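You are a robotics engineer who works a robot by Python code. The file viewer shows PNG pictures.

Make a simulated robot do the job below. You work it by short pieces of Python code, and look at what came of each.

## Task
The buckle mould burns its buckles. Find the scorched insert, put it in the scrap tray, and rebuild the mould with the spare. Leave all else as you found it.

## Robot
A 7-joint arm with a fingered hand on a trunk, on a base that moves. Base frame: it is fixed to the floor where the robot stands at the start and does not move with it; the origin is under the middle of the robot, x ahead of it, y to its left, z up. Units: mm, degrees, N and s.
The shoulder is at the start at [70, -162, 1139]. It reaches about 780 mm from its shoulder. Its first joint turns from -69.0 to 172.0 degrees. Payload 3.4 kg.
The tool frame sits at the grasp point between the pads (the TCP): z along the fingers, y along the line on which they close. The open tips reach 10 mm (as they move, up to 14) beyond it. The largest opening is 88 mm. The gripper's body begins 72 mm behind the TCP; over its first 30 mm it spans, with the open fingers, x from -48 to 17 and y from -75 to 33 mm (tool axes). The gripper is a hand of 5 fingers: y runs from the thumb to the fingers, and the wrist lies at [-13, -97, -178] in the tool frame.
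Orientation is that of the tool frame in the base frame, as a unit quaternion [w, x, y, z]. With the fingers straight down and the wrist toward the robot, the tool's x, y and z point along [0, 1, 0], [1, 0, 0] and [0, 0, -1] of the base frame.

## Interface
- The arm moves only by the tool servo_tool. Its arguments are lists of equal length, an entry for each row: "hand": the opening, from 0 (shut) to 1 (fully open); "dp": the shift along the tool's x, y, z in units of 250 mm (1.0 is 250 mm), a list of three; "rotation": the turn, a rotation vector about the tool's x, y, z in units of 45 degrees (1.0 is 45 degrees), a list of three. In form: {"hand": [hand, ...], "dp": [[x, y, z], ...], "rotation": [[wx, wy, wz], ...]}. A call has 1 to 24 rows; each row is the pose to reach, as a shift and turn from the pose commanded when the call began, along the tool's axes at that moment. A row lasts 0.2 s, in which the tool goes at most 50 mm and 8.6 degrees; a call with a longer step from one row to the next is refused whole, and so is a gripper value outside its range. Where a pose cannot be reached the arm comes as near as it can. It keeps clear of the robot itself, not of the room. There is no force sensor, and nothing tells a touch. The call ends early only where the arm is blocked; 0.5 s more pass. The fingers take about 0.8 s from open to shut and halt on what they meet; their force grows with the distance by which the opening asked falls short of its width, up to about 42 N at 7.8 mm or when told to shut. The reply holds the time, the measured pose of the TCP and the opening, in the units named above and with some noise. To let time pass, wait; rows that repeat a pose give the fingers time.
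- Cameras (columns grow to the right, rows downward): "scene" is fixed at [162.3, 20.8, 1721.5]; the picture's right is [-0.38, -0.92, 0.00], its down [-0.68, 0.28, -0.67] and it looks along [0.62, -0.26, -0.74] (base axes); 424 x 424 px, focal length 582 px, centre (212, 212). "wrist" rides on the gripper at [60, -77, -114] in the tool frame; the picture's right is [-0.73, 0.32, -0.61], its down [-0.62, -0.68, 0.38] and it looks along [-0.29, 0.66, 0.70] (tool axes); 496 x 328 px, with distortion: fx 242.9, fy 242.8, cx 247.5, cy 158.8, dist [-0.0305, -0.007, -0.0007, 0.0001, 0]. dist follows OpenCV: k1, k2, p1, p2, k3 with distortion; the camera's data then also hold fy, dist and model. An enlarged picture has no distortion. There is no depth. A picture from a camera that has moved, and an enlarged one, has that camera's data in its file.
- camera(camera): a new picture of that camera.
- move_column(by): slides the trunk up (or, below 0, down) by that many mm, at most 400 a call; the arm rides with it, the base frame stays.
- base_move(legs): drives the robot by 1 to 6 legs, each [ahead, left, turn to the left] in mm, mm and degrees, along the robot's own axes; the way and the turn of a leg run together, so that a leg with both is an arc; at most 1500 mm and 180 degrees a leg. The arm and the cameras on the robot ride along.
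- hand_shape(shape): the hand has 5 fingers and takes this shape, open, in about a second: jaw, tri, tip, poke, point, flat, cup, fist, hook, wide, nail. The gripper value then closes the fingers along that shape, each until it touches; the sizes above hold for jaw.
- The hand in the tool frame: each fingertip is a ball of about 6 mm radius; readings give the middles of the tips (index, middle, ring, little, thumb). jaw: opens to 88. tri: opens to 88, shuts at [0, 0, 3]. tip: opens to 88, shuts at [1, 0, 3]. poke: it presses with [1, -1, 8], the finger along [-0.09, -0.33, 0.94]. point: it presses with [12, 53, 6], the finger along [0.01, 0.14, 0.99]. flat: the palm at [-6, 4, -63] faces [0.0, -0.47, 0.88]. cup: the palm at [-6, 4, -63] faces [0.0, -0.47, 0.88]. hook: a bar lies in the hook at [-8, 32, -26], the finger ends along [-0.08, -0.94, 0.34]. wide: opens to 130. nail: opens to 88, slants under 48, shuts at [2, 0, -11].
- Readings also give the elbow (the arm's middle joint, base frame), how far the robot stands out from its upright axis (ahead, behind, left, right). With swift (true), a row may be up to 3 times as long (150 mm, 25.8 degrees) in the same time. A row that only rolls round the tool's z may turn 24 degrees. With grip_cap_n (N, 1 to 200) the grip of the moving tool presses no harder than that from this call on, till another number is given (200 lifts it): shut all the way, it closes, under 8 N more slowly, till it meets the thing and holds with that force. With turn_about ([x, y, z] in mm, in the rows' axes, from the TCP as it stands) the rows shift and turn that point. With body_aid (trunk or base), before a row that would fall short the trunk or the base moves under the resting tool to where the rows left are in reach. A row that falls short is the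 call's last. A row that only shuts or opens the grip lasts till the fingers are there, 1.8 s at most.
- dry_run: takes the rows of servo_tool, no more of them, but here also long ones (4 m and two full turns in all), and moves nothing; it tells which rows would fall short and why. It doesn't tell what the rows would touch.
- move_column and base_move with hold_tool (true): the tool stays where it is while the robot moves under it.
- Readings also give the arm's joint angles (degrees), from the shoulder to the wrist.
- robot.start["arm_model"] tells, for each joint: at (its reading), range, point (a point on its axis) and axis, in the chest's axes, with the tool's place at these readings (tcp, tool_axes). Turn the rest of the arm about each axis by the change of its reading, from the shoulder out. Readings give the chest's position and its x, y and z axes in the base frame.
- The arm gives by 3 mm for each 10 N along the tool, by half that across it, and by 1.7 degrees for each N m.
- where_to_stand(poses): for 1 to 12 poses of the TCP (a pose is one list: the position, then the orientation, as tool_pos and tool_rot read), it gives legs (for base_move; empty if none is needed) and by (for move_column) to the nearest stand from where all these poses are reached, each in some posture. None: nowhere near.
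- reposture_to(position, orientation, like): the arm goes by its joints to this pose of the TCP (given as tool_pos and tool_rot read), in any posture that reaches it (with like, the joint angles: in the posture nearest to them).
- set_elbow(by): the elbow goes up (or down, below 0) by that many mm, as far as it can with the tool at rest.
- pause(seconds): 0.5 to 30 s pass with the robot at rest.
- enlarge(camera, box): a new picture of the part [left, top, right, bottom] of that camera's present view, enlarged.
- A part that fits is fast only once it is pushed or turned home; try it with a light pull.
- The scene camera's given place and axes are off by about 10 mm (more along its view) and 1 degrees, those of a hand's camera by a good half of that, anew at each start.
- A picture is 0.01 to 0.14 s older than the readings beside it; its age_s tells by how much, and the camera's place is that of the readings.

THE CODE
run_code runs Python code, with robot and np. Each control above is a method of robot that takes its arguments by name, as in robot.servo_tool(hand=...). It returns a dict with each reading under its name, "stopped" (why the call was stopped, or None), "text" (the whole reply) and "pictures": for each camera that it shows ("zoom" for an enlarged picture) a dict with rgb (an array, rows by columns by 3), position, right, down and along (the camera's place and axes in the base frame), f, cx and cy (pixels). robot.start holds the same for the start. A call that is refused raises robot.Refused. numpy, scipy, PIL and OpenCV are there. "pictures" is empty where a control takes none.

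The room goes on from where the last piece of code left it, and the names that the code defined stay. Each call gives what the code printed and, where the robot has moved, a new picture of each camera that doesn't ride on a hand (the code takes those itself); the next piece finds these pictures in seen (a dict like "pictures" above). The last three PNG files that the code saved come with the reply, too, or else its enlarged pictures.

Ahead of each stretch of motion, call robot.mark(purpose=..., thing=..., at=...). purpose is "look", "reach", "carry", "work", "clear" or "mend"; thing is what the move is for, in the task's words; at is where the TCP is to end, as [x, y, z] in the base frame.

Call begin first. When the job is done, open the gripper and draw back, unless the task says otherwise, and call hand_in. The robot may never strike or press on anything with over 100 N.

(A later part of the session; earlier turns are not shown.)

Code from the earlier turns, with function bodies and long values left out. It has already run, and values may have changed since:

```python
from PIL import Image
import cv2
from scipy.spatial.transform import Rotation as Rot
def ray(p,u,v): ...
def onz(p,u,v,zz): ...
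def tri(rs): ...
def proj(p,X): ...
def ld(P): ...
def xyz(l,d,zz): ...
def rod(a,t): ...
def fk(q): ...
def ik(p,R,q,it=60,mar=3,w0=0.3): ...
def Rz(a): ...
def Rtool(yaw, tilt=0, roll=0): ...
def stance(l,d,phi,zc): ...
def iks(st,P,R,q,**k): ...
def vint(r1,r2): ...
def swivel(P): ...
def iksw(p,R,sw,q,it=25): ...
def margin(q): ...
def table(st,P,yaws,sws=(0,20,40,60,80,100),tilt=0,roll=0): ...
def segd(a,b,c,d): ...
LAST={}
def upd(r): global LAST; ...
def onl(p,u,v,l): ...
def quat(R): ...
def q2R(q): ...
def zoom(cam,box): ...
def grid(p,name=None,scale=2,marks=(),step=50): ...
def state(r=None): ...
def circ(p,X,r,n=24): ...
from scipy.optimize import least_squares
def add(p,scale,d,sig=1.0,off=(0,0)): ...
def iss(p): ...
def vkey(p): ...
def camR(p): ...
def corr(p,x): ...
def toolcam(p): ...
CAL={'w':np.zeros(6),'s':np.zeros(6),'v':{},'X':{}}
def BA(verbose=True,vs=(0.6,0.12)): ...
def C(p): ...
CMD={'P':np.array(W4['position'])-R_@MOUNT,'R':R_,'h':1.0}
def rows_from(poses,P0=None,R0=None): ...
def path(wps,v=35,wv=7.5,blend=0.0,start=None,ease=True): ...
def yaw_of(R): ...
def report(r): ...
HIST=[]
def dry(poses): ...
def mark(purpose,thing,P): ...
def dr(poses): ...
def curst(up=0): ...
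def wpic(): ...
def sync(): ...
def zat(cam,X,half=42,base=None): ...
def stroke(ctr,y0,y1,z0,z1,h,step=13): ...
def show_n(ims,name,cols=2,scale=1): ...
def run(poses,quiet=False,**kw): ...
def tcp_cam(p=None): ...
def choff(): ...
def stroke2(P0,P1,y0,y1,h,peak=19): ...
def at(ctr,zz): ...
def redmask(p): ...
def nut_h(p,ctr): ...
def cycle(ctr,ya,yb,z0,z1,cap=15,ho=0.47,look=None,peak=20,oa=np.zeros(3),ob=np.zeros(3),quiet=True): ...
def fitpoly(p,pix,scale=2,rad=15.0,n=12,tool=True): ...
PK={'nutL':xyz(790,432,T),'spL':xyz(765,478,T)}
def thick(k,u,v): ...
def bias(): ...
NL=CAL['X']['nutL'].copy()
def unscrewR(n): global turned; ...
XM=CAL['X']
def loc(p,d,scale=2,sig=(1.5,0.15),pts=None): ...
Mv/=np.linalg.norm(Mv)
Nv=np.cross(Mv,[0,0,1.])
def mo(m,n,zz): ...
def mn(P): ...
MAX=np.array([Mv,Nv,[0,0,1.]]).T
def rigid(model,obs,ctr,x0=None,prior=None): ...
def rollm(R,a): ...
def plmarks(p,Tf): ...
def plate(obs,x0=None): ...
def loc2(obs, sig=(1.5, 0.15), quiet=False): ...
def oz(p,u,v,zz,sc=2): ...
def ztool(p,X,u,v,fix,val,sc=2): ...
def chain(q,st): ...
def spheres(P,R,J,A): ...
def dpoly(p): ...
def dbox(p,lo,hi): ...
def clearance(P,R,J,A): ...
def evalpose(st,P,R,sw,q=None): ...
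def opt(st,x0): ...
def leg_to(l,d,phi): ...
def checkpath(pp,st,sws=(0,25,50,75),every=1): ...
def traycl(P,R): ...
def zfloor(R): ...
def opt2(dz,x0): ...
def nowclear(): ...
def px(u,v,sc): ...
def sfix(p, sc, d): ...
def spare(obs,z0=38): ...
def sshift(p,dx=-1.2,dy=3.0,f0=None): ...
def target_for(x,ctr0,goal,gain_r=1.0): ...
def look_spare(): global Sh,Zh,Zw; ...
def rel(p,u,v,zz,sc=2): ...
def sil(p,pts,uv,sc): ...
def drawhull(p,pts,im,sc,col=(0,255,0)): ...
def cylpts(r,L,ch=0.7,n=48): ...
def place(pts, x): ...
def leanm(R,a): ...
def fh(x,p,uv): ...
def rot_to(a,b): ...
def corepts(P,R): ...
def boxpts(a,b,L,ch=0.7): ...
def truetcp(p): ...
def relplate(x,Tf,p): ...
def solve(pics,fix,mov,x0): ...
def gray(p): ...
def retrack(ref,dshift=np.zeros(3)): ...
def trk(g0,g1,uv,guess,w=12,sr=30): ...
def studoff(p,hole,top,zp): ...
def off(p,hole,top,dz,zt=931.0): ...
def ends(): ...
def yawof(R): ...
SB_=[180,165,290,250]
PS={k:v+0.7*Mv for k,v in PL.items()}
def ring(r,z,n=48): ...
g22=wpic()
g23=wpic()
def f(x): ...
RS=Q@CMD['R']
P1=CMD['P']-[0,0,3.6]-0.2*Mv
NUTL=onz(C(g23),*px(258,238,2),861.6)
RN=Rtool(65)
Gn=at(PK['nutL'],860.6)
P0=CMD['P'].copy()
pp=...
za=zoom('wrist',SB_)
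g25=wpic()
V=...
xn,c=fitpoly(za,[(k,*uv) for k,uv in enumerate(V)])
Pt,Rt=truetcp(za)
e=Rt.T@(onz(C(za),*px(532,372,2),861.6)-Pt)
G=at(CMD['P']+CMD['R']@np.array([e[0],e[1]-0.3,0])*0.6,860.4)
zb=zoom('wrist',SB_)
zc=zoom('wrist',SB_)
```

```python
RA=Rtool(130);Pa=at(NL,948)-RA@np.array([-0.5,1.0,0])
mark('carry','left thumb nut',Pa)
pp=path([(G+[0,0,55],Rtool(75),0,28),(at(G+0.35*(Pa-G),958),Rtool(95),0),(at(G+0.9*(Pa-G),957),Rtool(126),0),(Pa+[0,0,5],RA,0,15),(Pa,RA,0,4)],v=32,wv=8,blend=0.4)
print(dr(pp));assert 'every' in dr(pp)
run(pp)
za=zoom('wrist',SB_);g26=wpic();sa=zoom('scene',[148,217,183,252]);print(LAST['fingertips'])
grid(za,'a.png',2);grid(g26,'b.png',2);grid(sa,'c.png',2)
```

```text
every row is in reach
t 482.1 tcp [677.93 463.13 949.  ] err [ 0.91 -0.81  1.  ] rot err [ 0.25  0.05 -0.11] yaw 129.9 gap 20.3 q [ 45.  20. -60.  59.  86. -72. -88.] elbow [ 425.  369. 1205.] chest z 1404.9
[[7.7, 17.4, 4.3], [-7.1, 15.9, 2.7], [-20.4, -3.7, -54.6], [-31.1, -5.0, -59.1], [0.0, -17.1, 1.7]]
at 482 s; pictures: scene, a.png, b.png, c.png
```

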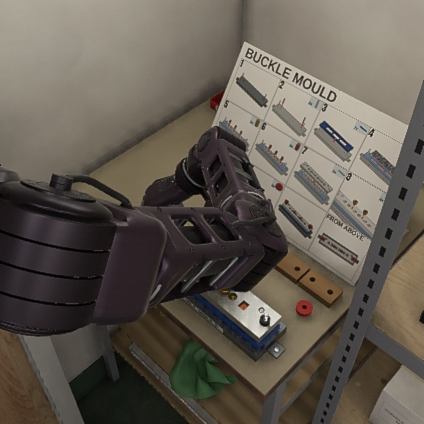

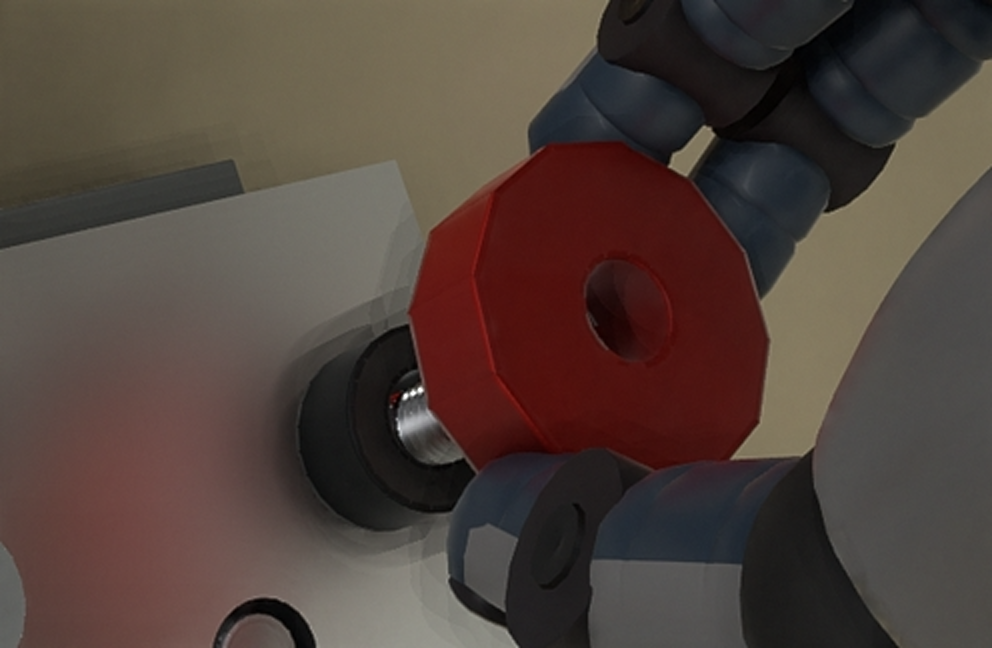

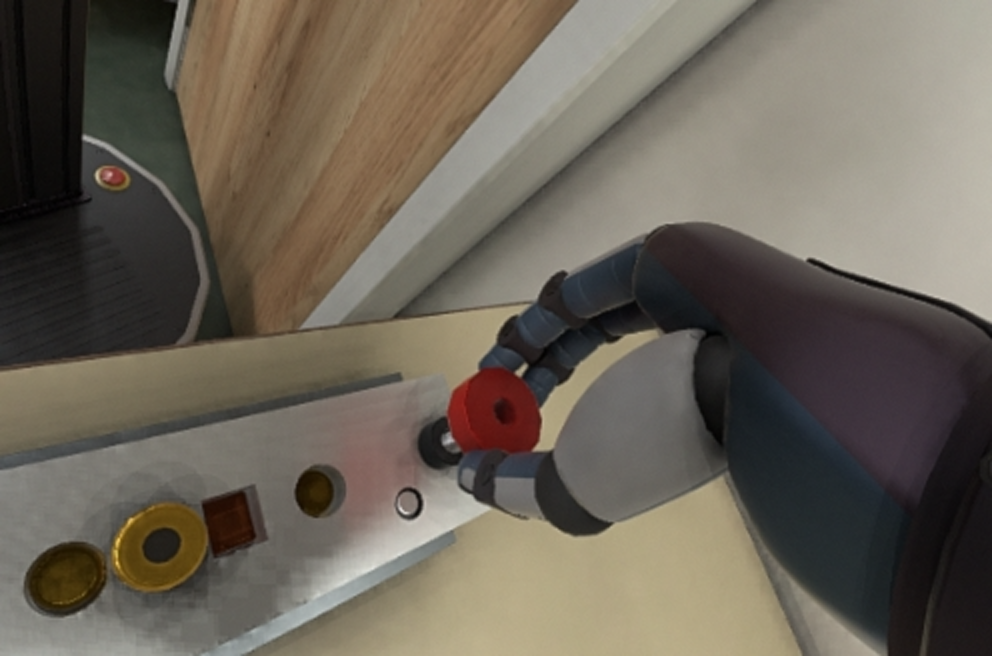

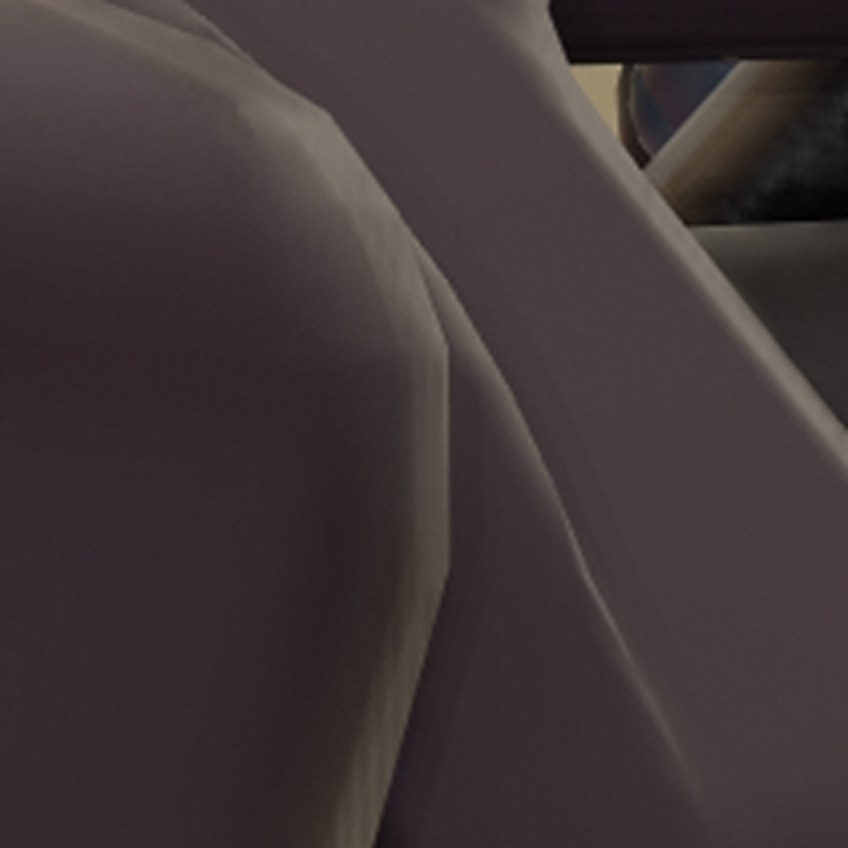

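```python
Pt,Rt=loc2([(za,2,[(PS['plFL'],395,159)]),(g26,2,[(PS[k],*uv) for k,uv in {'dowL':(409,503),'rh1':(320,491),'s1FL':(254,485),'s1BL':(268,540),'s1FR':(201,500),'bu1':(161,545),'rh2':(66,578)}.items()])])
def nutfit(p,top,bot=(),x0=(121,0,948),rad=15.0,hb=None,zp=None):
    q=C(p);best=None
    for sg in(1,-1):
        for a0 in range(0,360,60):
            def f(x):
                def v(k,z): a=np.radians(x[5]+sg*30*k);return place(np.array([[rad*np.cos(a),rad*np.sin(a),z]]),np.r_[x[:5],0])[0]
                r=[proj(q,v(k,-0.2))-px(u,w,2) for k,u,w in top]+[proj(q,v(k,-x[6]))-px(u,w,2) for k,u,w in bot]
                return np.r_[np.ravel(r),(x[6]-10)*0.5,0 if zp is None else (x[2]-zp[0])*zp[1]]
            s=least_squares(f,np.r_[x0,0,0,a0,10],bounds=([-500,-500,800,-25,-25,-1000,5],[500,500,1000,25,25,1000,15]))
            if best is None or s.cost<best.cost: best=s
    x=best.x;ax=Rot.from_rotvec([x[3],x[4],0],degrees=True).apply([0,0,1])
    print('nut top',x[:3].round(2),'tilt',x[3:5].round(1),'h',x[6].round(1),'ang',(x[5]%30).round(1),'cost %.1f'%best.cost,'mouth',(x[:3]-13.1*ax).round(2));return x,ax
top=[(0,546,144),(1,621,141),(2,693,180),(3,745,251),(4,770,341),(5,760,422),(9,498,372),(10,474,277),(11,493,191)];bot=[(11,430,233),(10,409,313),(9,429,405)]
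for zp in(None,(Pt[2]+0.3,20),(Pt[2]+1.3,20)):
    xn,ax=nutfit(za,top,bot,zp=zp);print(Rt.T@(mo(*xn[:3])-Pt))
sp=[(405,326),(345,352),(310,385),(298,440),(315,490),(355,524),(390,531)]
s=least_squares(lambda x:sil(C(za),place(cylpts(8.9,10.4,0.4),[x[0],x[1],906.7,0,0,0]),sp,2),[121,0]);print('spacer',s.x,np.abs(s.fun).max())
ia=grid(za,None,2);drawhull(C(za),place(cylpts(3.9,14.3,1.2),[121.37,-0.5,917.1,0,0,0]),ia,2,(255,0,255));Image.fromarray(ia).save('a.png')
```

```text
loc: shift [0.43 0.11 0.78] rot [ 0.13 -0.08 -0.15] res 0.9 tcp(mn) [119.33  -0.71 947.72] bias(mn) [-0.67 -0.98 -0.28] rot err [0.16 0.13 0.11]
nut top [119.02  -2.88 950.62] tilt [ 2.9 -0.9] h 10.0 ang 24.7 cost 5.5 mouth [119.22  -2.23 937.54]
[ 1.85  1.2  -2.89]
nut top [121.27  -3.11 948.04] tilt [ 2.6 -2.5] h 10.6 ang 24.9 cost 13.1 mouth [121.83  -2.52 934.96]
[ 0.55  3.04 -0.3 ]
nut top [120.4   -3.02 949.03] tilt [ 2.7 -1.9] h 10.3 ang 24.8 cost 8.4 mouth [120.83  -2.41 935.95]
[ 1.05  2.33 -1.3 ]
spacer [121.17  -1.01] 0.49172926406075135
at 482 s; pictures: a.png
```

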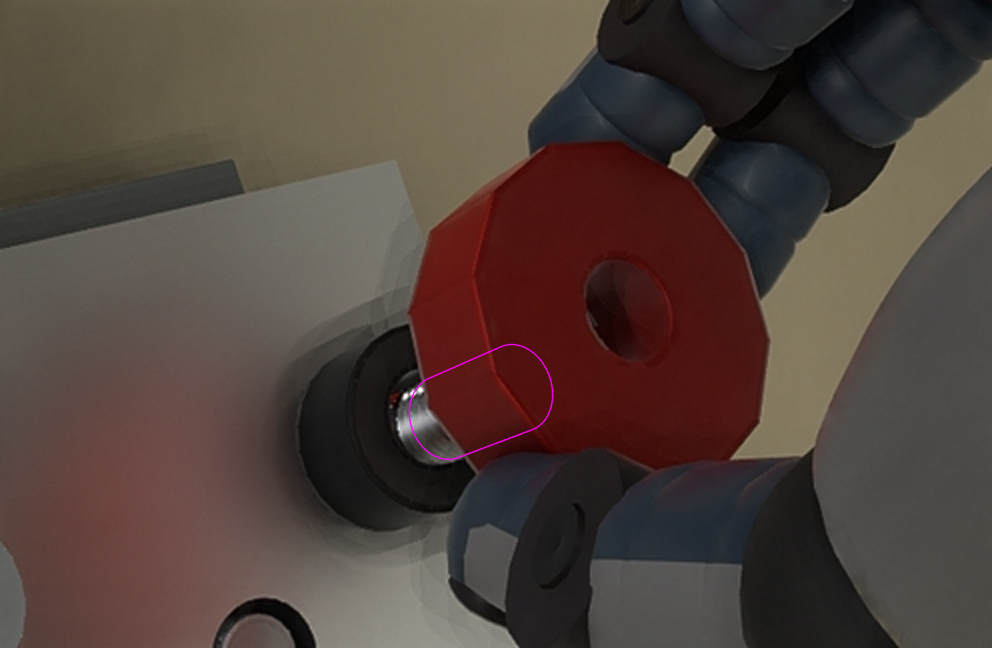

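```python
xn,ax=nutfit(za,top,bot,zp=(Pt[2]+2.6,20))
mT=Rt.T@(mo(*(xn[:3]-14.3*ax))-Pt)
Q=(MAX@Rot.from_rotvec([xn[3],xn[4],0],degrees=True).as_matrix()@MAX.T).T
RS=Q@CMD['R'];RSt=Q@Rt
P1=CMD['P']+(mo(121.3,-0.65,932.6)-RSt@mT-Pt);print(mT,mn(P1)-mn(CMD['P']));assert np.linalg.norm(P1-CMD['P'])<6
mark('carry','left thumb nut',P1-[0,0,10])
run(path([(P1,RS,0,2),(P1-[0,0,5.5],RS,0,1.8)],wv=3))
za=zoom('wrist',SB_);g27=wpic();grid(za,'a.png',2);grid(g27,'b.png',2);print(LAST['fingertips'])
```

```text
nut top [119.27  -2.91 950.32] tilt [ 2.8 -1.1] h 10.0 ang 24.7 cost 5.6 mouth [119.52  -2.27 937.24]
[ 0.99  1.1  11.68] [ 1.98  2.13 -3.53]
t 483.8 tcp [679.22 464.67 940.7 ] err [ 0.25 -1.42  1.73] rot err [ 0.33  0.24 -0.01] yaw 130.0 gap 20.3 q [ 48.  17. -65.  49.  93. -72. -92.] elbow [ 447.  369. 1214.] chest z 1405.2
[[7.7, 17.4, 4.3], [-7.1, 15.9, 2.7], [-20.4, -3.7, -54.6], [-31.1, -5.0, -59.1], [-0.3, -16.9, 2.4]]
at 484 s; pictures: scene, a.png, b.png
```

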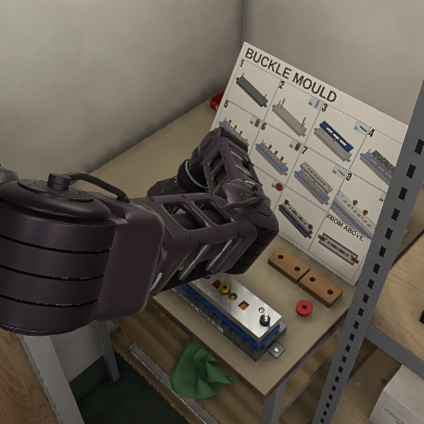

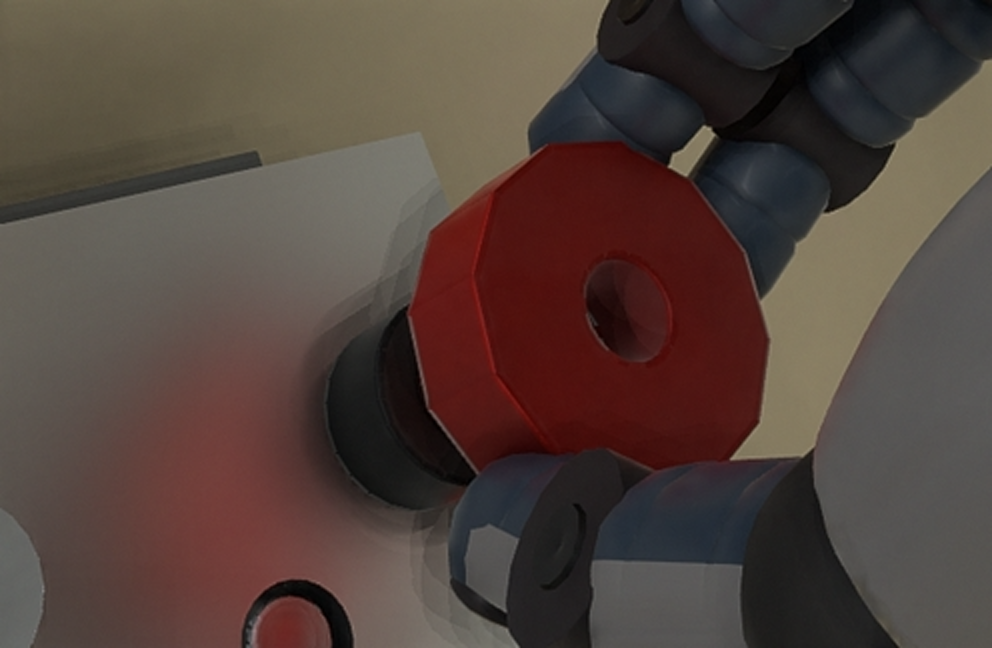

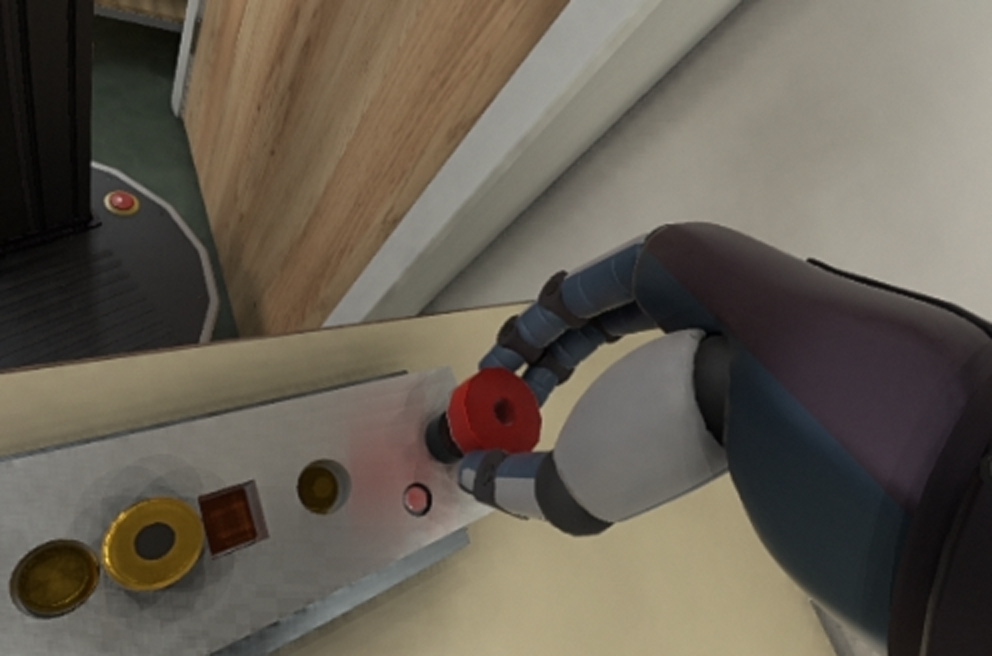

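```python
Pt,Rt=loc2([(za,2,[(PS['plFL'],419,131)]),(g27,2,[(PS[k],*uv) for k,uv in {'dowL':(416,499),'rh1':(323,486),'s1FL':(255,480),'s1BL':(269,537),'s1FR':(198,496),'bu1':(155,541),'rh2':(55,577)}.items()])])
print('mouth',mn(Pt+Rt@mT),'cmd',mn(CMD['P']))
xn,ax=nutfit(za,top,bot,zp=(Pt[2]+2.6,20))
```

```text
loc: shift [-0.34  0.02  0.08] rot [ 0.11 -0.11 -0.16] res 1.0 tcp(mn) [121.5    1.79 938.97] bias(mn) [-0.47 -0.61  0.  ] rot err [0.29 0.24 0.1 ]
mouth [121.52  -0.31 927.38] cmd [121.97   2.4  938.97]
nut top [121.59  -0.29 941.58] tilt [-0.1 -0.2] h 10.1 ang 24.8 cost 5.7 mouth [121.63  -0.32 928.48]
at 484 s; pictures: none, as the robot has not moved
```

```python
nT=Rt.T@(mo(*xn[:3])-Pt);print(nT)
P0=CMD['P']-0.2*Mv-0.2*Nv;AX=P0+RS@nT*[1,1,0]
P1=at(P0,932.8)
mark('work','left thumb nut',P1)
run(path([(P1,RS,0)],v=2.2))
zb=zoom('wrist',SB_)
def turn(AX,P,R,da,dz,h=0.0,peak=20,dxy=np.zeros(3)):
    n=max(2,int(np.ceil(1.571*abs(da)/peak)));S=(1-np.cos(np.pi*np.arange(1,n+1)/n))/2;A=at(AX,P[2])
    return [(A+Rz(da*s)@(P-A)+np.array([0,0,dz])*s+dxy*s,Rz(da*s)@R,h) for s in S]
pp=turn(AX,P1,RS,-132,-0.5,peak=16)
try: print(dr(pp))
except Exception as e: print(e)
grid(zb,'a.png',2)
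```

```text
[ 1.65  1.49 -2.49]
t 485.2 tcp [678.95 466.3  934.2 ] err [0.18 0.41 1.4 ] rot err [ 0.32  0.24 -0.12] yaw 129.9 gap 20.3 q [ 48.  16. -65.  47.  93. -72. -93.] elbow [ 450.  373. 1210.] chest z 1405.2
every row is in reach
at 485 s; pictures: scene, a.png
```

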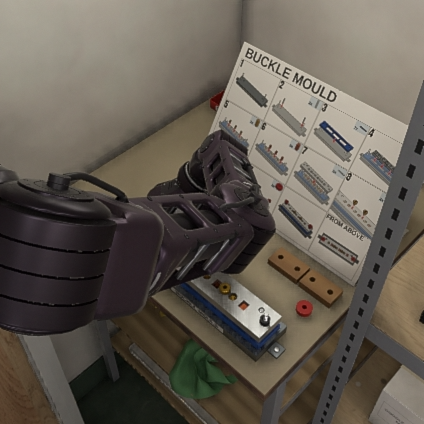

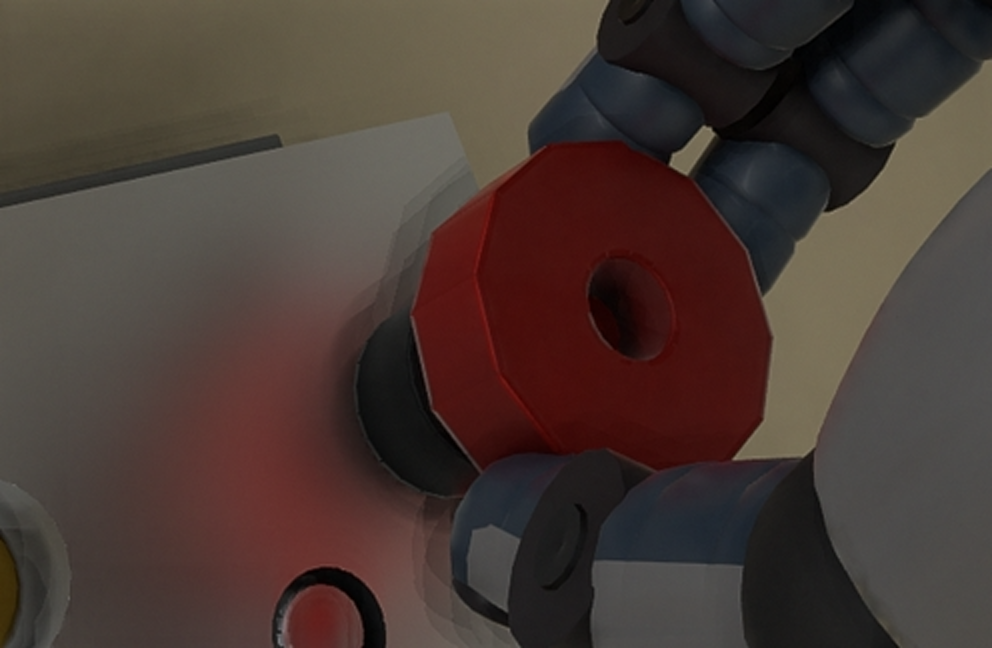

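```python
pp=turn(AX,P1,RS,-132,-1.1,peak=16,dxy=0.3*Mv)
run(pp)
za=zoom('wrist',SB_);g28=wpic();sa=zoom('scene',[148,217,183,252]);grid(za,'a.png',2);grid(g28,'b.png',2);grid(sa,'c.png',2);print(LAST['fingertips'])
```

```text
t 488.0 tcp [676.54 462.31 934.4 ] err [-1.18  0.01  2.7 ] rot err [0.17 0.39 0.17] yaw -1.9 gap 19.4 q [ 12.   6. -38.  90. -19. -75.  64.] elbow [ 438.  220. 1112.] chest z 1406.5
[[7.7, 17.4, 4.3], [-7.1, 15.9, 2.7], [-20.4, -3.7, -54.6], [-31.1, -5.0, -59.1], [-0.2, -17.4, 3.0]]
at 488 s; pictures: scene, a.png, b.png, c.png
```

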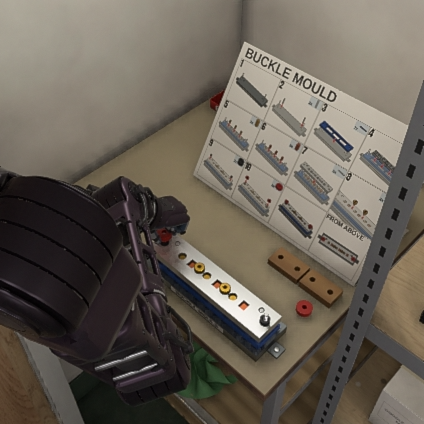

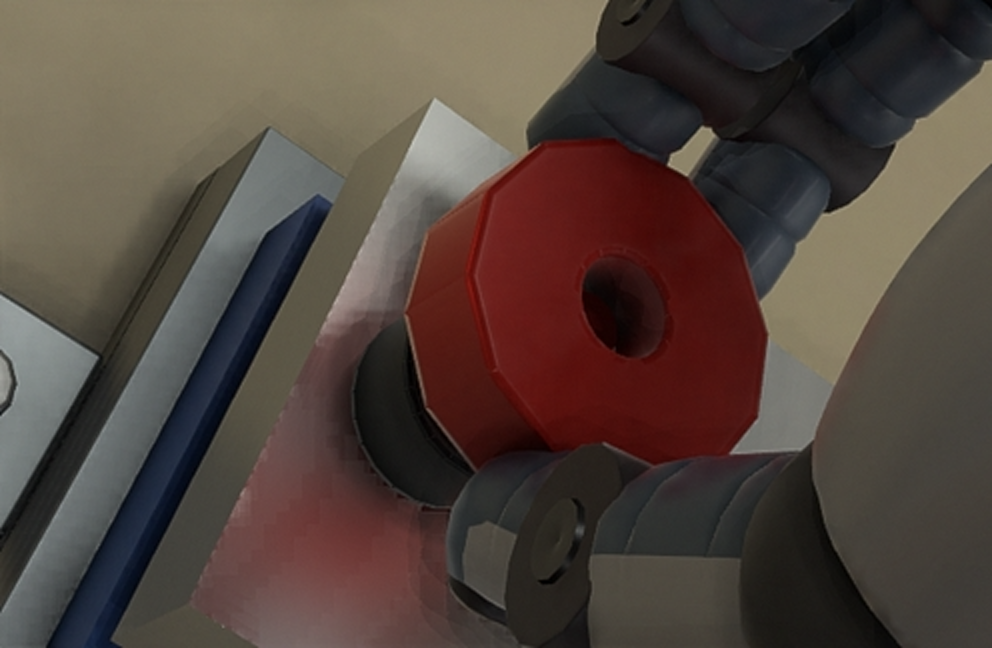

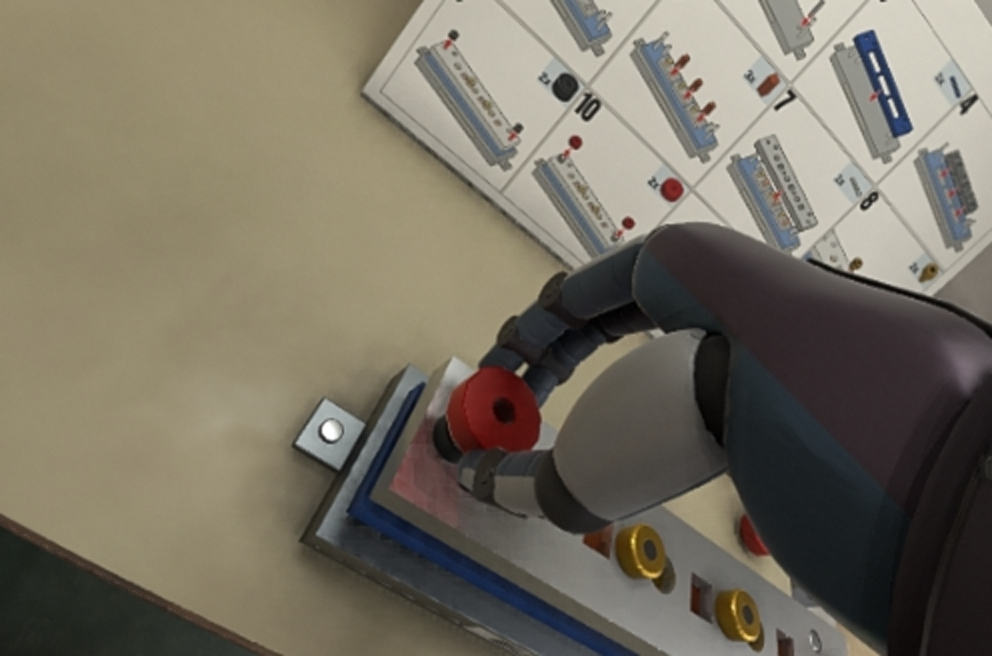

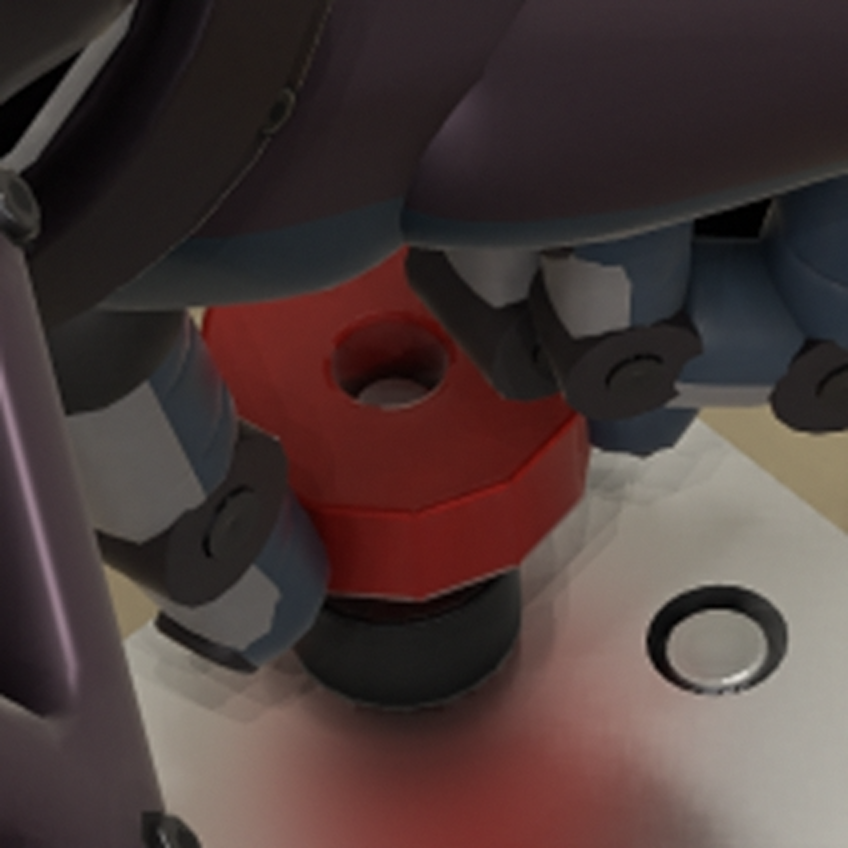

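```python
Pt,Rt=loc2([(za,2,[(PS['plBL'],434,98)]),(g28,2,[(PS['plFL'],391,487),(XM['baFL'],303,537),(PS['bu1'],652,551),(PS['bu2'],748,615),(PS['dowR'],815,641)])])
SBX=[148,217,183,252]
sfix(sa,2,[(PS['dowL'],717,640)]);SOFF=(sa['cx'],sa['cy'])
def hz(p,u,v,ctr):
    q=C(p);zs=np.array([925,935,945.]);vs=np.array([proj(q,at(ctr,t))[1] for t in zs]);return float(np.interp(-px(u,v,2)[1],-vs,zs))
STL=mo(121.3,-0.5,931.4)
print('nut top',hz(sa,390,363,STL),'stud top',hz(sa,392,402,STL),(proj(C(sa),STL)+.5)*2-.5,'choff',choff(),'cmd',mn(CMD['P']))
```

```text
loc: shift [ 0.4  -0.37 -2.15] rot [ 0.02  0.03 -0.1 ] res 5.2 tcp(mn) [118.22  -0.17 931.6 ] bias(mn) [-2.46  1.2  -0.1 ] rot err [-0.    0.19  0.35]
scene fix [ 2.16 -0.2 ] res 0.0
nut top 936.1447841769776 stud top 931.6062846068222 [392.88 403.91] choff [ 0.3 -1.6  0. ] cmd [120.68  -1.37 931.7 ]
at 488 s; pictures: none, as the robot has not moved
```

```python
def cyc(ctr,ya,yb,z0,z1,cap=14,ho=0.47,oa=np.zeros(3),ob=np.zeros(3),peak=20,look=None):
    P=CMD['P'].copy();R=CMD['R'].copy();yc=yawof(R);Ra=Rtool(ya);Rb=Rtool(yb);nt=np.array([0.2,0.5,0])
    Pa=at(ctr,z0)-Ra@nt+oa;Pb=at(ctr,z1)-Rb@nt+ob
    back=stroke2(P,Pa,yc,ya,ho,peak=peak+2);dR=Rot.from_matrix(Rtool(yc).T@R).as_rotvec()
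    if np.linalg.norm(dR)>0.005:   # take out any lean over the first rows
        back=stroke2(P,Pa,yc,ya,ho,peak=8.0) if False else [(p,r@Rot.from_rotvec(dR*max(0,1-(i+1)/2)).as_matrix(),h) for i,(p,r,h) in enumerate(back)]
    run([(P,R,ho)]+back+[(Pa,Ra,0.0)],quiet=True,grip_cap_n=cap);ra=LAST
    if look: look()
    run(stroke2(Pa,Pb,ya,yb,0.0,peak=peak),quiet=True);rb=LAST
    e=lambda r,P:ld(np.array(r['tool_pos']))-ld(P)
    print('t',rb['t'],'err a',e(ra,Pa).round(1),'b',e(rb,Pb).round(1),'yaw end %.1f'%yawof(state(rb)[1]),'gap',ra['finger_gap'],rb['finger_gap'])
def shot(box=SBX,off=None):
    p=zoom('scene',box);p['cx'],p['cy']=off or SOFF;return p
mark('work','left thumb nut',at(STL,932))
S=[];W=[]
lk=lambda:W.append(zoom('wrist',SB_))
OA=0.5*Mv+0.6*Nv;OB=1.0*Mv+0.5*Nv
for z0 in(932.8,932.4):
    cyc(STL,132,-3,z0,z0-1.0,oa=OA,ob=OB,look=lk);S.append(shot());W.append(zoom('wrist',SB_))
show_n(S,'c.png',2,1);show_n(W,'a.png',2,1)
```

```text
t 495.1 err a [ 0.5 -1.3  1.6] b [-0.2 -0.7  2.3] yaw end -3.1 gap 24.8 22.0
t 502.3 err a [ 0.7 -1.1  2.1] b [-1.3  0.3  3. ] yaw end -3.1 gap 23.8 20.2
at 502 s; pictures: scene, c.png, a.png
```

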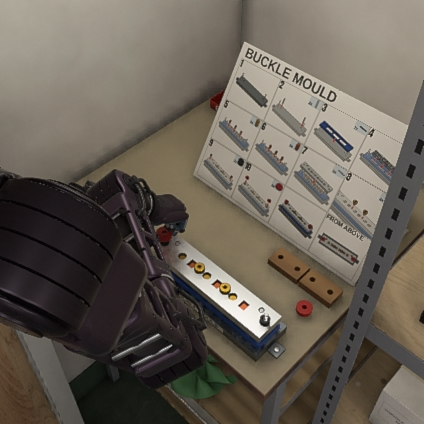

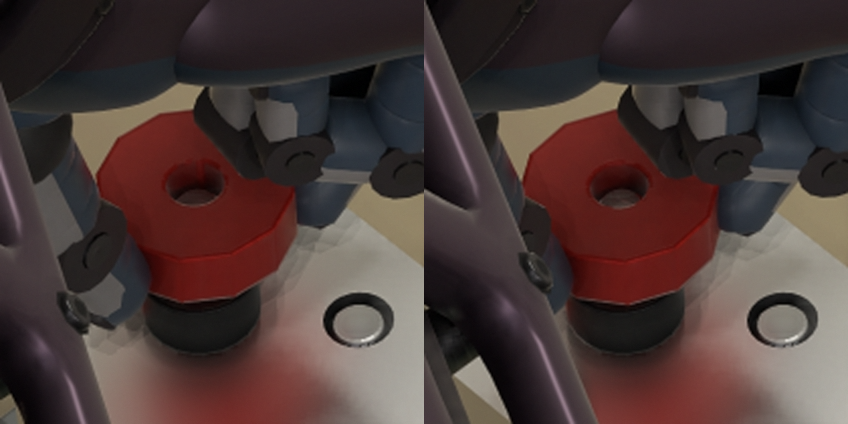

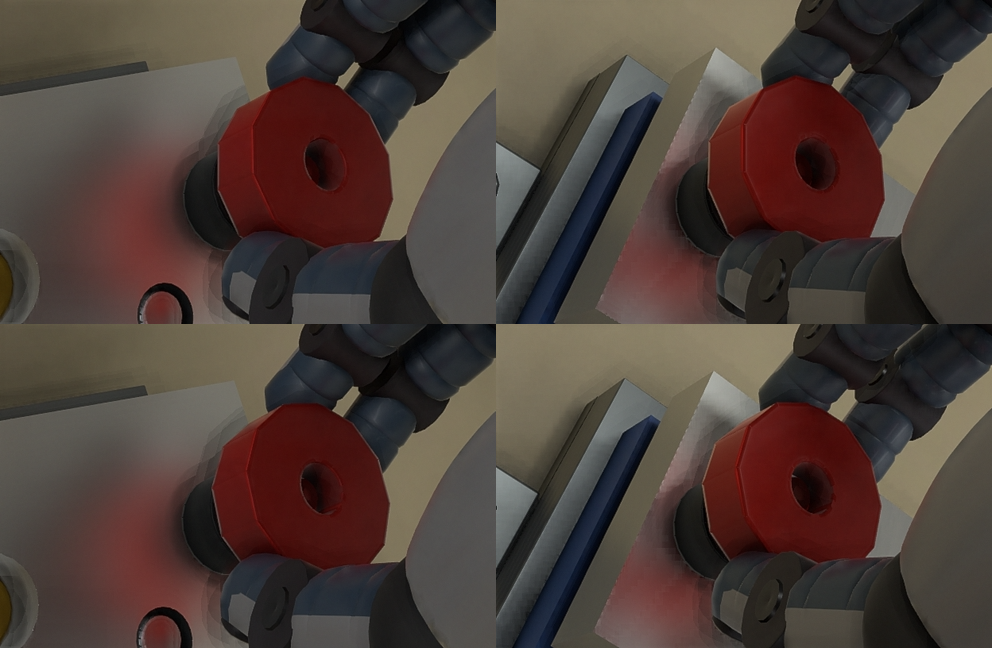

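```python
def nut_v(p,c0=180,c1=210):
    m=redmask(p);cols=[np.where(m[:,c])[0] for c in range(c0,c1)];return np.mean([c.min() for c in cols]),np.mean([c.max() for c in cols])
def vz(p,ctr): q=C(p);return (proj(q,at(ctr,931))-proj(q,at(ctr,932)))[1]
print([nut_v(p) for p in S],vz(S[0],STL))
v0=np.mean(nut_v(S[0]));hL=lambda p:935.65-(np.mean(nut_v(p))-v0)/vz(p,STL)
h=hL(S[-1]);print(h)
for i in range(6):
    z0=h-2.9;assert 927<z0<933.5
    cyc(STL,132,-3,z0,z0-0.8,oa=OA,ob=OB);S.append(shot());h1=hL(S[-1]);print('nut top',round(h1,2),np.round(nut_v(S[-1]),1))
    h=h1 if abs(h1-(h-0.47))<0.8 else h-0.47
show_n(S[-6:],'c.png',3,1)
```

```text
[(np.float64(122.36666666666666), np.float64(299.1333333333333)), (np.float64(122.0), np.float64(301.93333333333334))] 4.2902087348599025
935.366408514863
t 510.1 err a [ 1.  -1.6  1.9] b [-0.1 -1.   2. ] yaw end -3.1 gap 19.8 20.8
nut top 934.86 [125.6 302.7]
t 517.8 err a [ 0.1 -2.   0.3] b [-0.1  0.6  2.2] yaw end -3.3 gap 21.7 21.0
nut top 934.84 [123.8 304.7]
t 525.2 err a [ 1.3 -0.6  1.4] b [-1.2  1.2  1.8] yaw end -3.1 gap 24.4 21.6
nut top 933.93 [129.1 307.2]
t 532.9 err a [ 0.8 -1.8  1.2] b [-0.8 -0.4  2.1] yaw end -3.5 gap 22.4 20.3
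nut top 933.35 [132.4 308.8]
t 540.4 err a [ 1.4 -0.3  0.5] b [-0.9  0.2  2.2] yaw end -3.1 gap 24.2 22.4
nut top 932.78 [134.9 311.2]
t 547.8 err a [ 0.5 -0.2  0.4] b [-0.3 -0.2  1.6] yaw end -3.1 gap 22.4 20.7
nut top 932.73 [133.7 312.8]
at 548 s; pictures: scene, c.png
```

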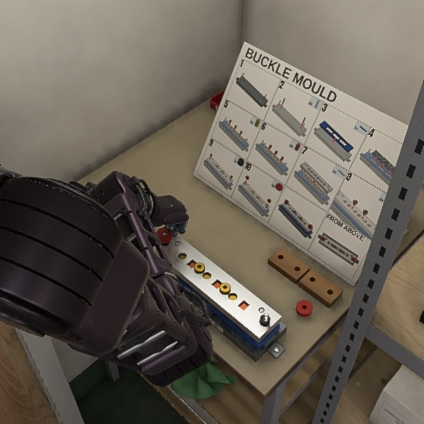

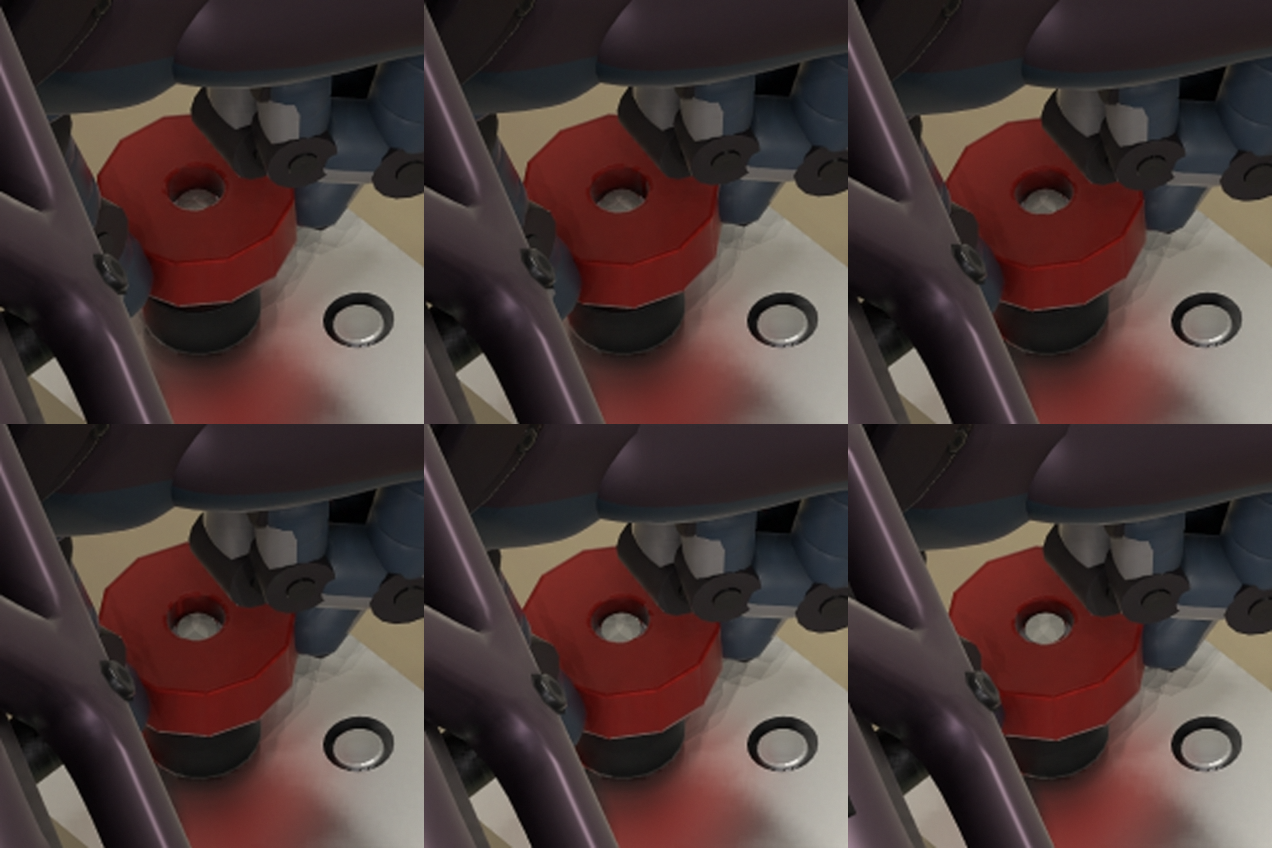

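```python
W=[]
cyc(STL,132,-3,929.6,928.8,oa=OA,ob=OB,look=lk,cap=16);S.append(shot());W.append(zoom('wrist',SB_));print(np.round(nut_v(S[-1]),1))
show_n(W,'a.png',2,1);grid(S[-1],'c.png',2)
```

```text
t 555.7 err a [ 1.2 -0.8  1.7] b [-1.4  0.9  1.7] yaw end -3.2 gap 19.4 19.8
[139.6 314.7]
at 556 s; pictures: scene, a.png, c.png
```

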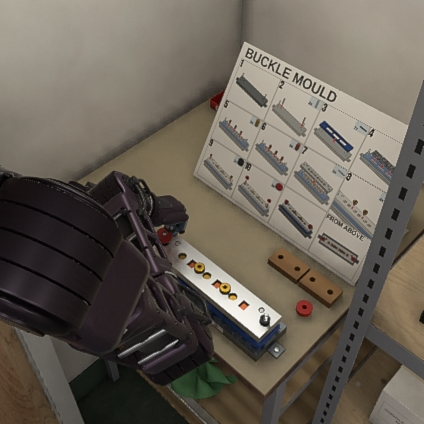

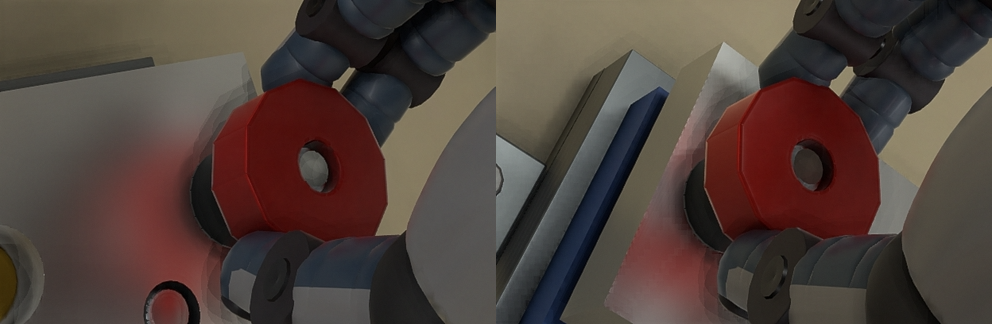

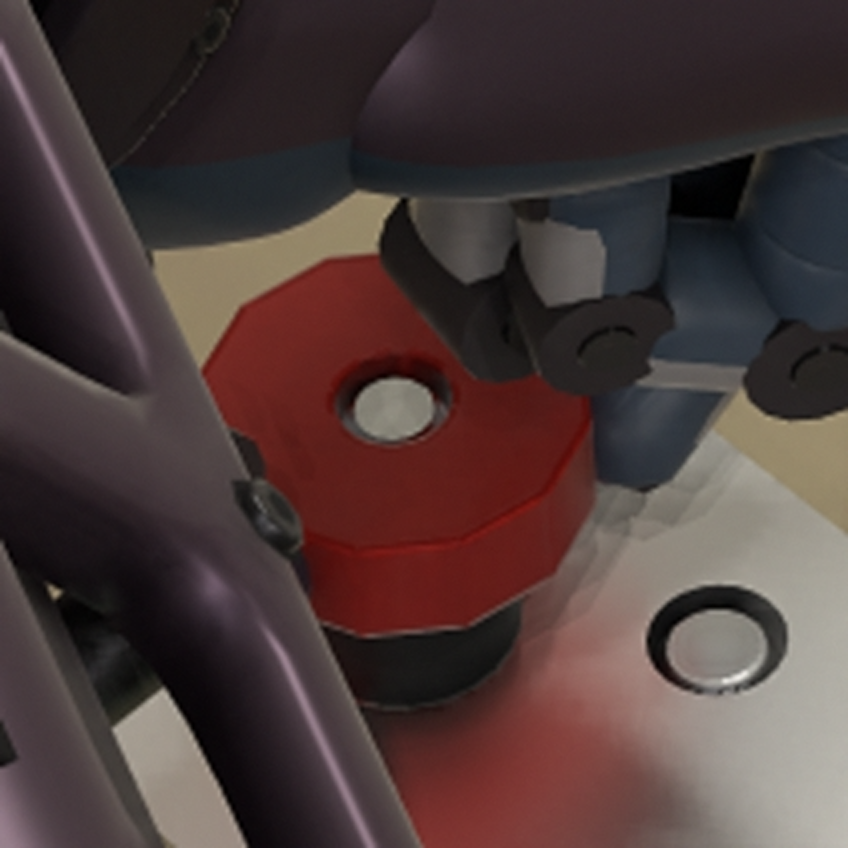

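```python
def phase(p):
    m=redmask(p).astype('uint8');c=max(cv2.findContours(m,cv2.RETR_EXTERNAL,cv2.CHAIN_APPROX_NONE)[0],key=len)[:,0,:].astype(float)
    u0,v0=c[:,0].mean(),c[:,1].mean();c=c[(c[:,0]>u0-15)&(c[:,1]<v0+50)]
    q=corr(toolcam(p),CAL['w']);X=np.array([onz(q,u,v,-2.5)[:2] for u,v in c]);best=None
    for a0 in(0,10,20):
        def f(x):
            d=X-x[:2];a=np.degrees(np.arctan2(d[:,1],d[:,0]));return np.linalg.norm(d,axis=1)*np.cos(np.radians((a-x[3])%30-15))-x[2]
        s=least_squares(f,[0,1,14.5,a0],loss='soft_l1',f_scale=0.1)
        if best is None or s.cost<best.cost: best=s
    return best.x[3]%30,best.x[:3].round(2),round(float(np.sqrt(np.mean(best.fun**2))),2)
print([phase(p) for p in W])
def regrip(ctr,ya,z0,cap,oa,ho=0.47,peak=22):
    P=CMD['P'].copy();R=CMD['R'].copy();Ra=Rtool(ya);Pa=at(ctr,z0)-Ra@np.array([0.2,0.5,0])+oa
    run([(P,R,ho)]+stroke2(P,Pa,yawof(R),ya,ho,peak=peak)+[(Pa,Ra,0.0)],quiet=True,grip_cap_n=cap)
def step(ctr,yb,z,ob,peak=12):
    P=CMD['P'].copy();Pb=at(ctr,z)-Rtool(yb)@np.array([0.2,0.5,0])+ob
    run(stroke2(P,Pb,yawof(CMD['R']),yb,0.0,peak=peak),quiet=True)
    p=zoom('wrist',SB_);W.append(p);ph=phase(p);print('yaw cmd',yb,'meas %.1f'%yawof(state(LAST)[1]),'phase',ph,'tips',LAST['fingertips'][0],LAST['fingertips'][1],LAST['fingertips'][4]);return ph[0]
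W=[]
regrip(STL,132,929.2,32,OA);W.append(zoom('wrist',SB_));ph0=phase(W[-1]);print(ph0);ph0=ph0[0]
for i,yb in enumerate((112,92,72,52,32,12,-4)):
    ph=step(STL,yb,929.1-0.08*i,OA+(OB-OA)*(i+1)/7)
    if abs((ph-ph0+15)%30-15)>4.0: break
    ph0=ph
show_n(W[-4:],'a.png',2,1)
```

```text
[(np.float64(20.56688197788514), array([ 0.31, -0.14, 14.45]), 0.08), (np.float64(21.528388414435035), array([ 0.84, -0.12, 14.41]), 0.09)]
(np.float64(10.114524928111242), array([ 0.48,  0.69, 13.28]), 0.99)
yaw cmd 112 meas 112.1 phase (np.float64(7.15209429263992), array([ 1.6 , -0.04, 13.91]), 1.23) tips [6.0, 16.0, 3.1] [-5.9, 14.8, 3.3] [0.1, -17.0, 1.8]
yaw cmd 92 meas 91.8 phase (np.float64(6.839555954120059), array([ 1.67,  0.  , 13.89]), 1.2) tips [6.0, 16.0, 3.1] [-5.9, 14.8, 3.3] [0.1, -17.0, 1.8]
yaw cmd 72 meas 71.9 phase (np.float64(5.470499074867158), array([ 1.16,  0.67, 13.11]), 1.03) tips [6.0, 16.0, 3.1] [-5.9, 14.8, 3.3] [0.1, -17.0, 1.8]
yaw cmd 52 meas 52.1 phase (np.float64(4.368018385557592), array([ 1.56, -0.41, 14.14]), 1.15) tips [6.0, 16.0, 3.1] [-5.9, 14.8, 3.3] [-0.8, -16.2, 2.0]
yaw cmd 32 meas 32.0 phase (np.float64(10.952380317963168), array([ 0.5 ,  2.08, 12.17]), 0.8) tips [6.0, 16.0, 3.1] [-9.1, 13.5, 3.2] [0.7, -17.1, 2.2]
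at 566 s; pictures: scene, a.png
```

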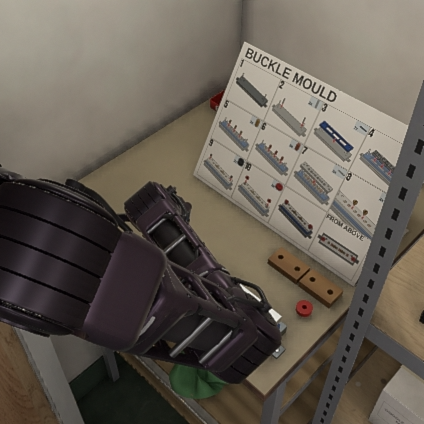

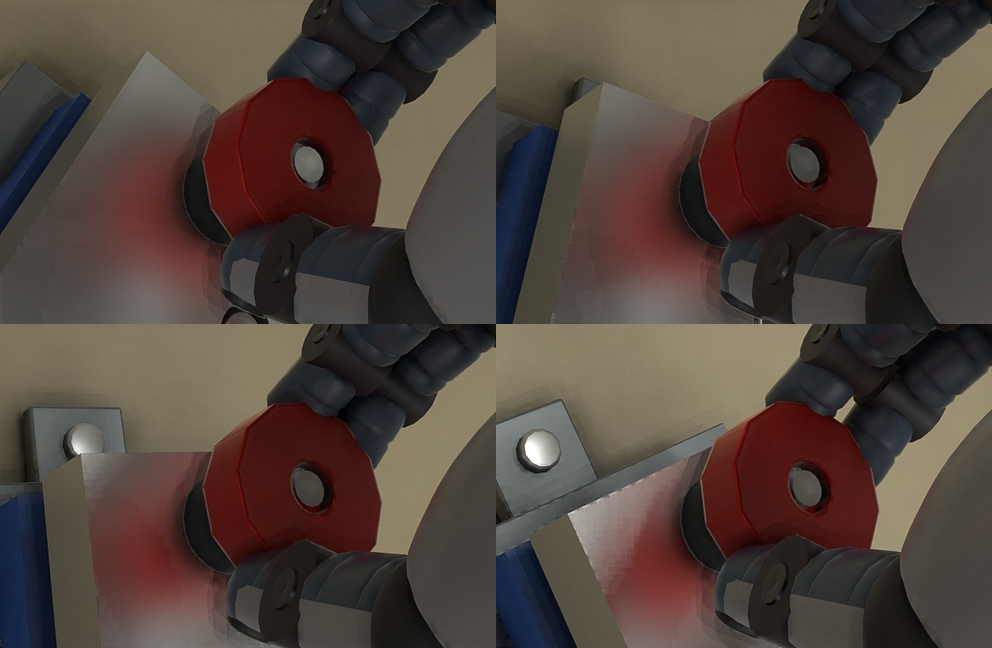

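```python
def phase(p):
    m=redmask(p).astype('uint8');c=max(cv2.findContours(m,cv2.RETR_EXTERNAL,cv2.CHAIN_APPROX_NONE)[0],key=len)[:,0,:].astype(float)
    ul,ur=c[:,0].min(),c[:,0].max();vt=c[:,1].min();q=corr(toolcam(p),CAL['w'])
    Rr=c[(c[:,0]>ur-22)&(c[:,1]<vt+140)];Ll=c[(c[:,0]<ul+13)&(c[:,1]>vt+45)&(c[:,1]<vt+140)]
    X=np.array([onz(q,u,v,-2.5)[:2] for u,v in Rr]+[onz(q,u,v,7.5)[:2] for u,v in Ll]);best=None
    for a0 in(0,8,15,23):
        def f(x):
            d=X-x[:2];a=np.degrees(np.arctan2(d[:,1],d[:,0]));return np.r_[np.linalg.norm(d,axis=1)*np.cos(np.radians((a-x[3])%30-15))-x[2],0.3*(x[:2]-[0.6,0.3])]
        s=least_squares(f,[0.5,0.3,14.5,a0],loss='soft_l1',f_scale=0.1)
        if best is None or s.cost<best.cost: best=s
    return round(float(best.x[3]%30),1),best.x[:3].round(2),round(float(np.sqrt(np.mean(best.fun**2))),2)
for p in W: print(phase(p))
ph0=phase(W[-1])[0]
for i,yb in enumerate((14,-4)):
    ph=step(STL,yb,928.6,OB)
    if abs((ph-ph0+15)%30-15)>4.0: break
    ph0=ph
show_n(W[-4:],'a.png',2,1);S.append(shot());grid(S[-1],'c.png',2);print(nut_v(S[-1]))
```

```text
(10.0, array([ 0.71, -0.13, 13.96]), 0.11)
(7.5, array([ 1.52, -0.21, 13.97]), 0.09)
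(7.1, array([ 1.51, -0.29, 13.94]), 0.09)
(6.4, array([ 1.43, -0.39, 13.98]), 0.09)
(5.5, array([ 1.35, -0.38, 13.97]), 0.08)
(11.5, array([ 1.14, -0.16, 13.99]), 0.1)
yaw cmd 14 meas 14.0 phase (18.7, array([-0.68,  0.94, 14.05]), 0.12) tips [5.1, 16.9, 4.3] [-12.6, 13.0, 3.8] [0.3, -16.1, 2.4]
Traceback (most recent call last):
  File "code212", line 18, in <module>
    show_n(W[-4:],'a.png',2,1);S.append(shot());grid(S[-1],'c.png',2);print(nut_v(S[-1]))
                                                                            ~~~~~^^^^^^^
  File "code209", line 2, in nut_v
    m=redmask(p);cols=[np.where(m[:,c])[0] for c in range(c0,c1)];return np.mean([c.min() for c in cols]),np.mean([c.max() for c in cols])
                                                                                  ~~~~~^^
ValueError: zero-size array to reduction operation minimum which has no identity
at 567 s; pictures: scene, a.png, c.png
```

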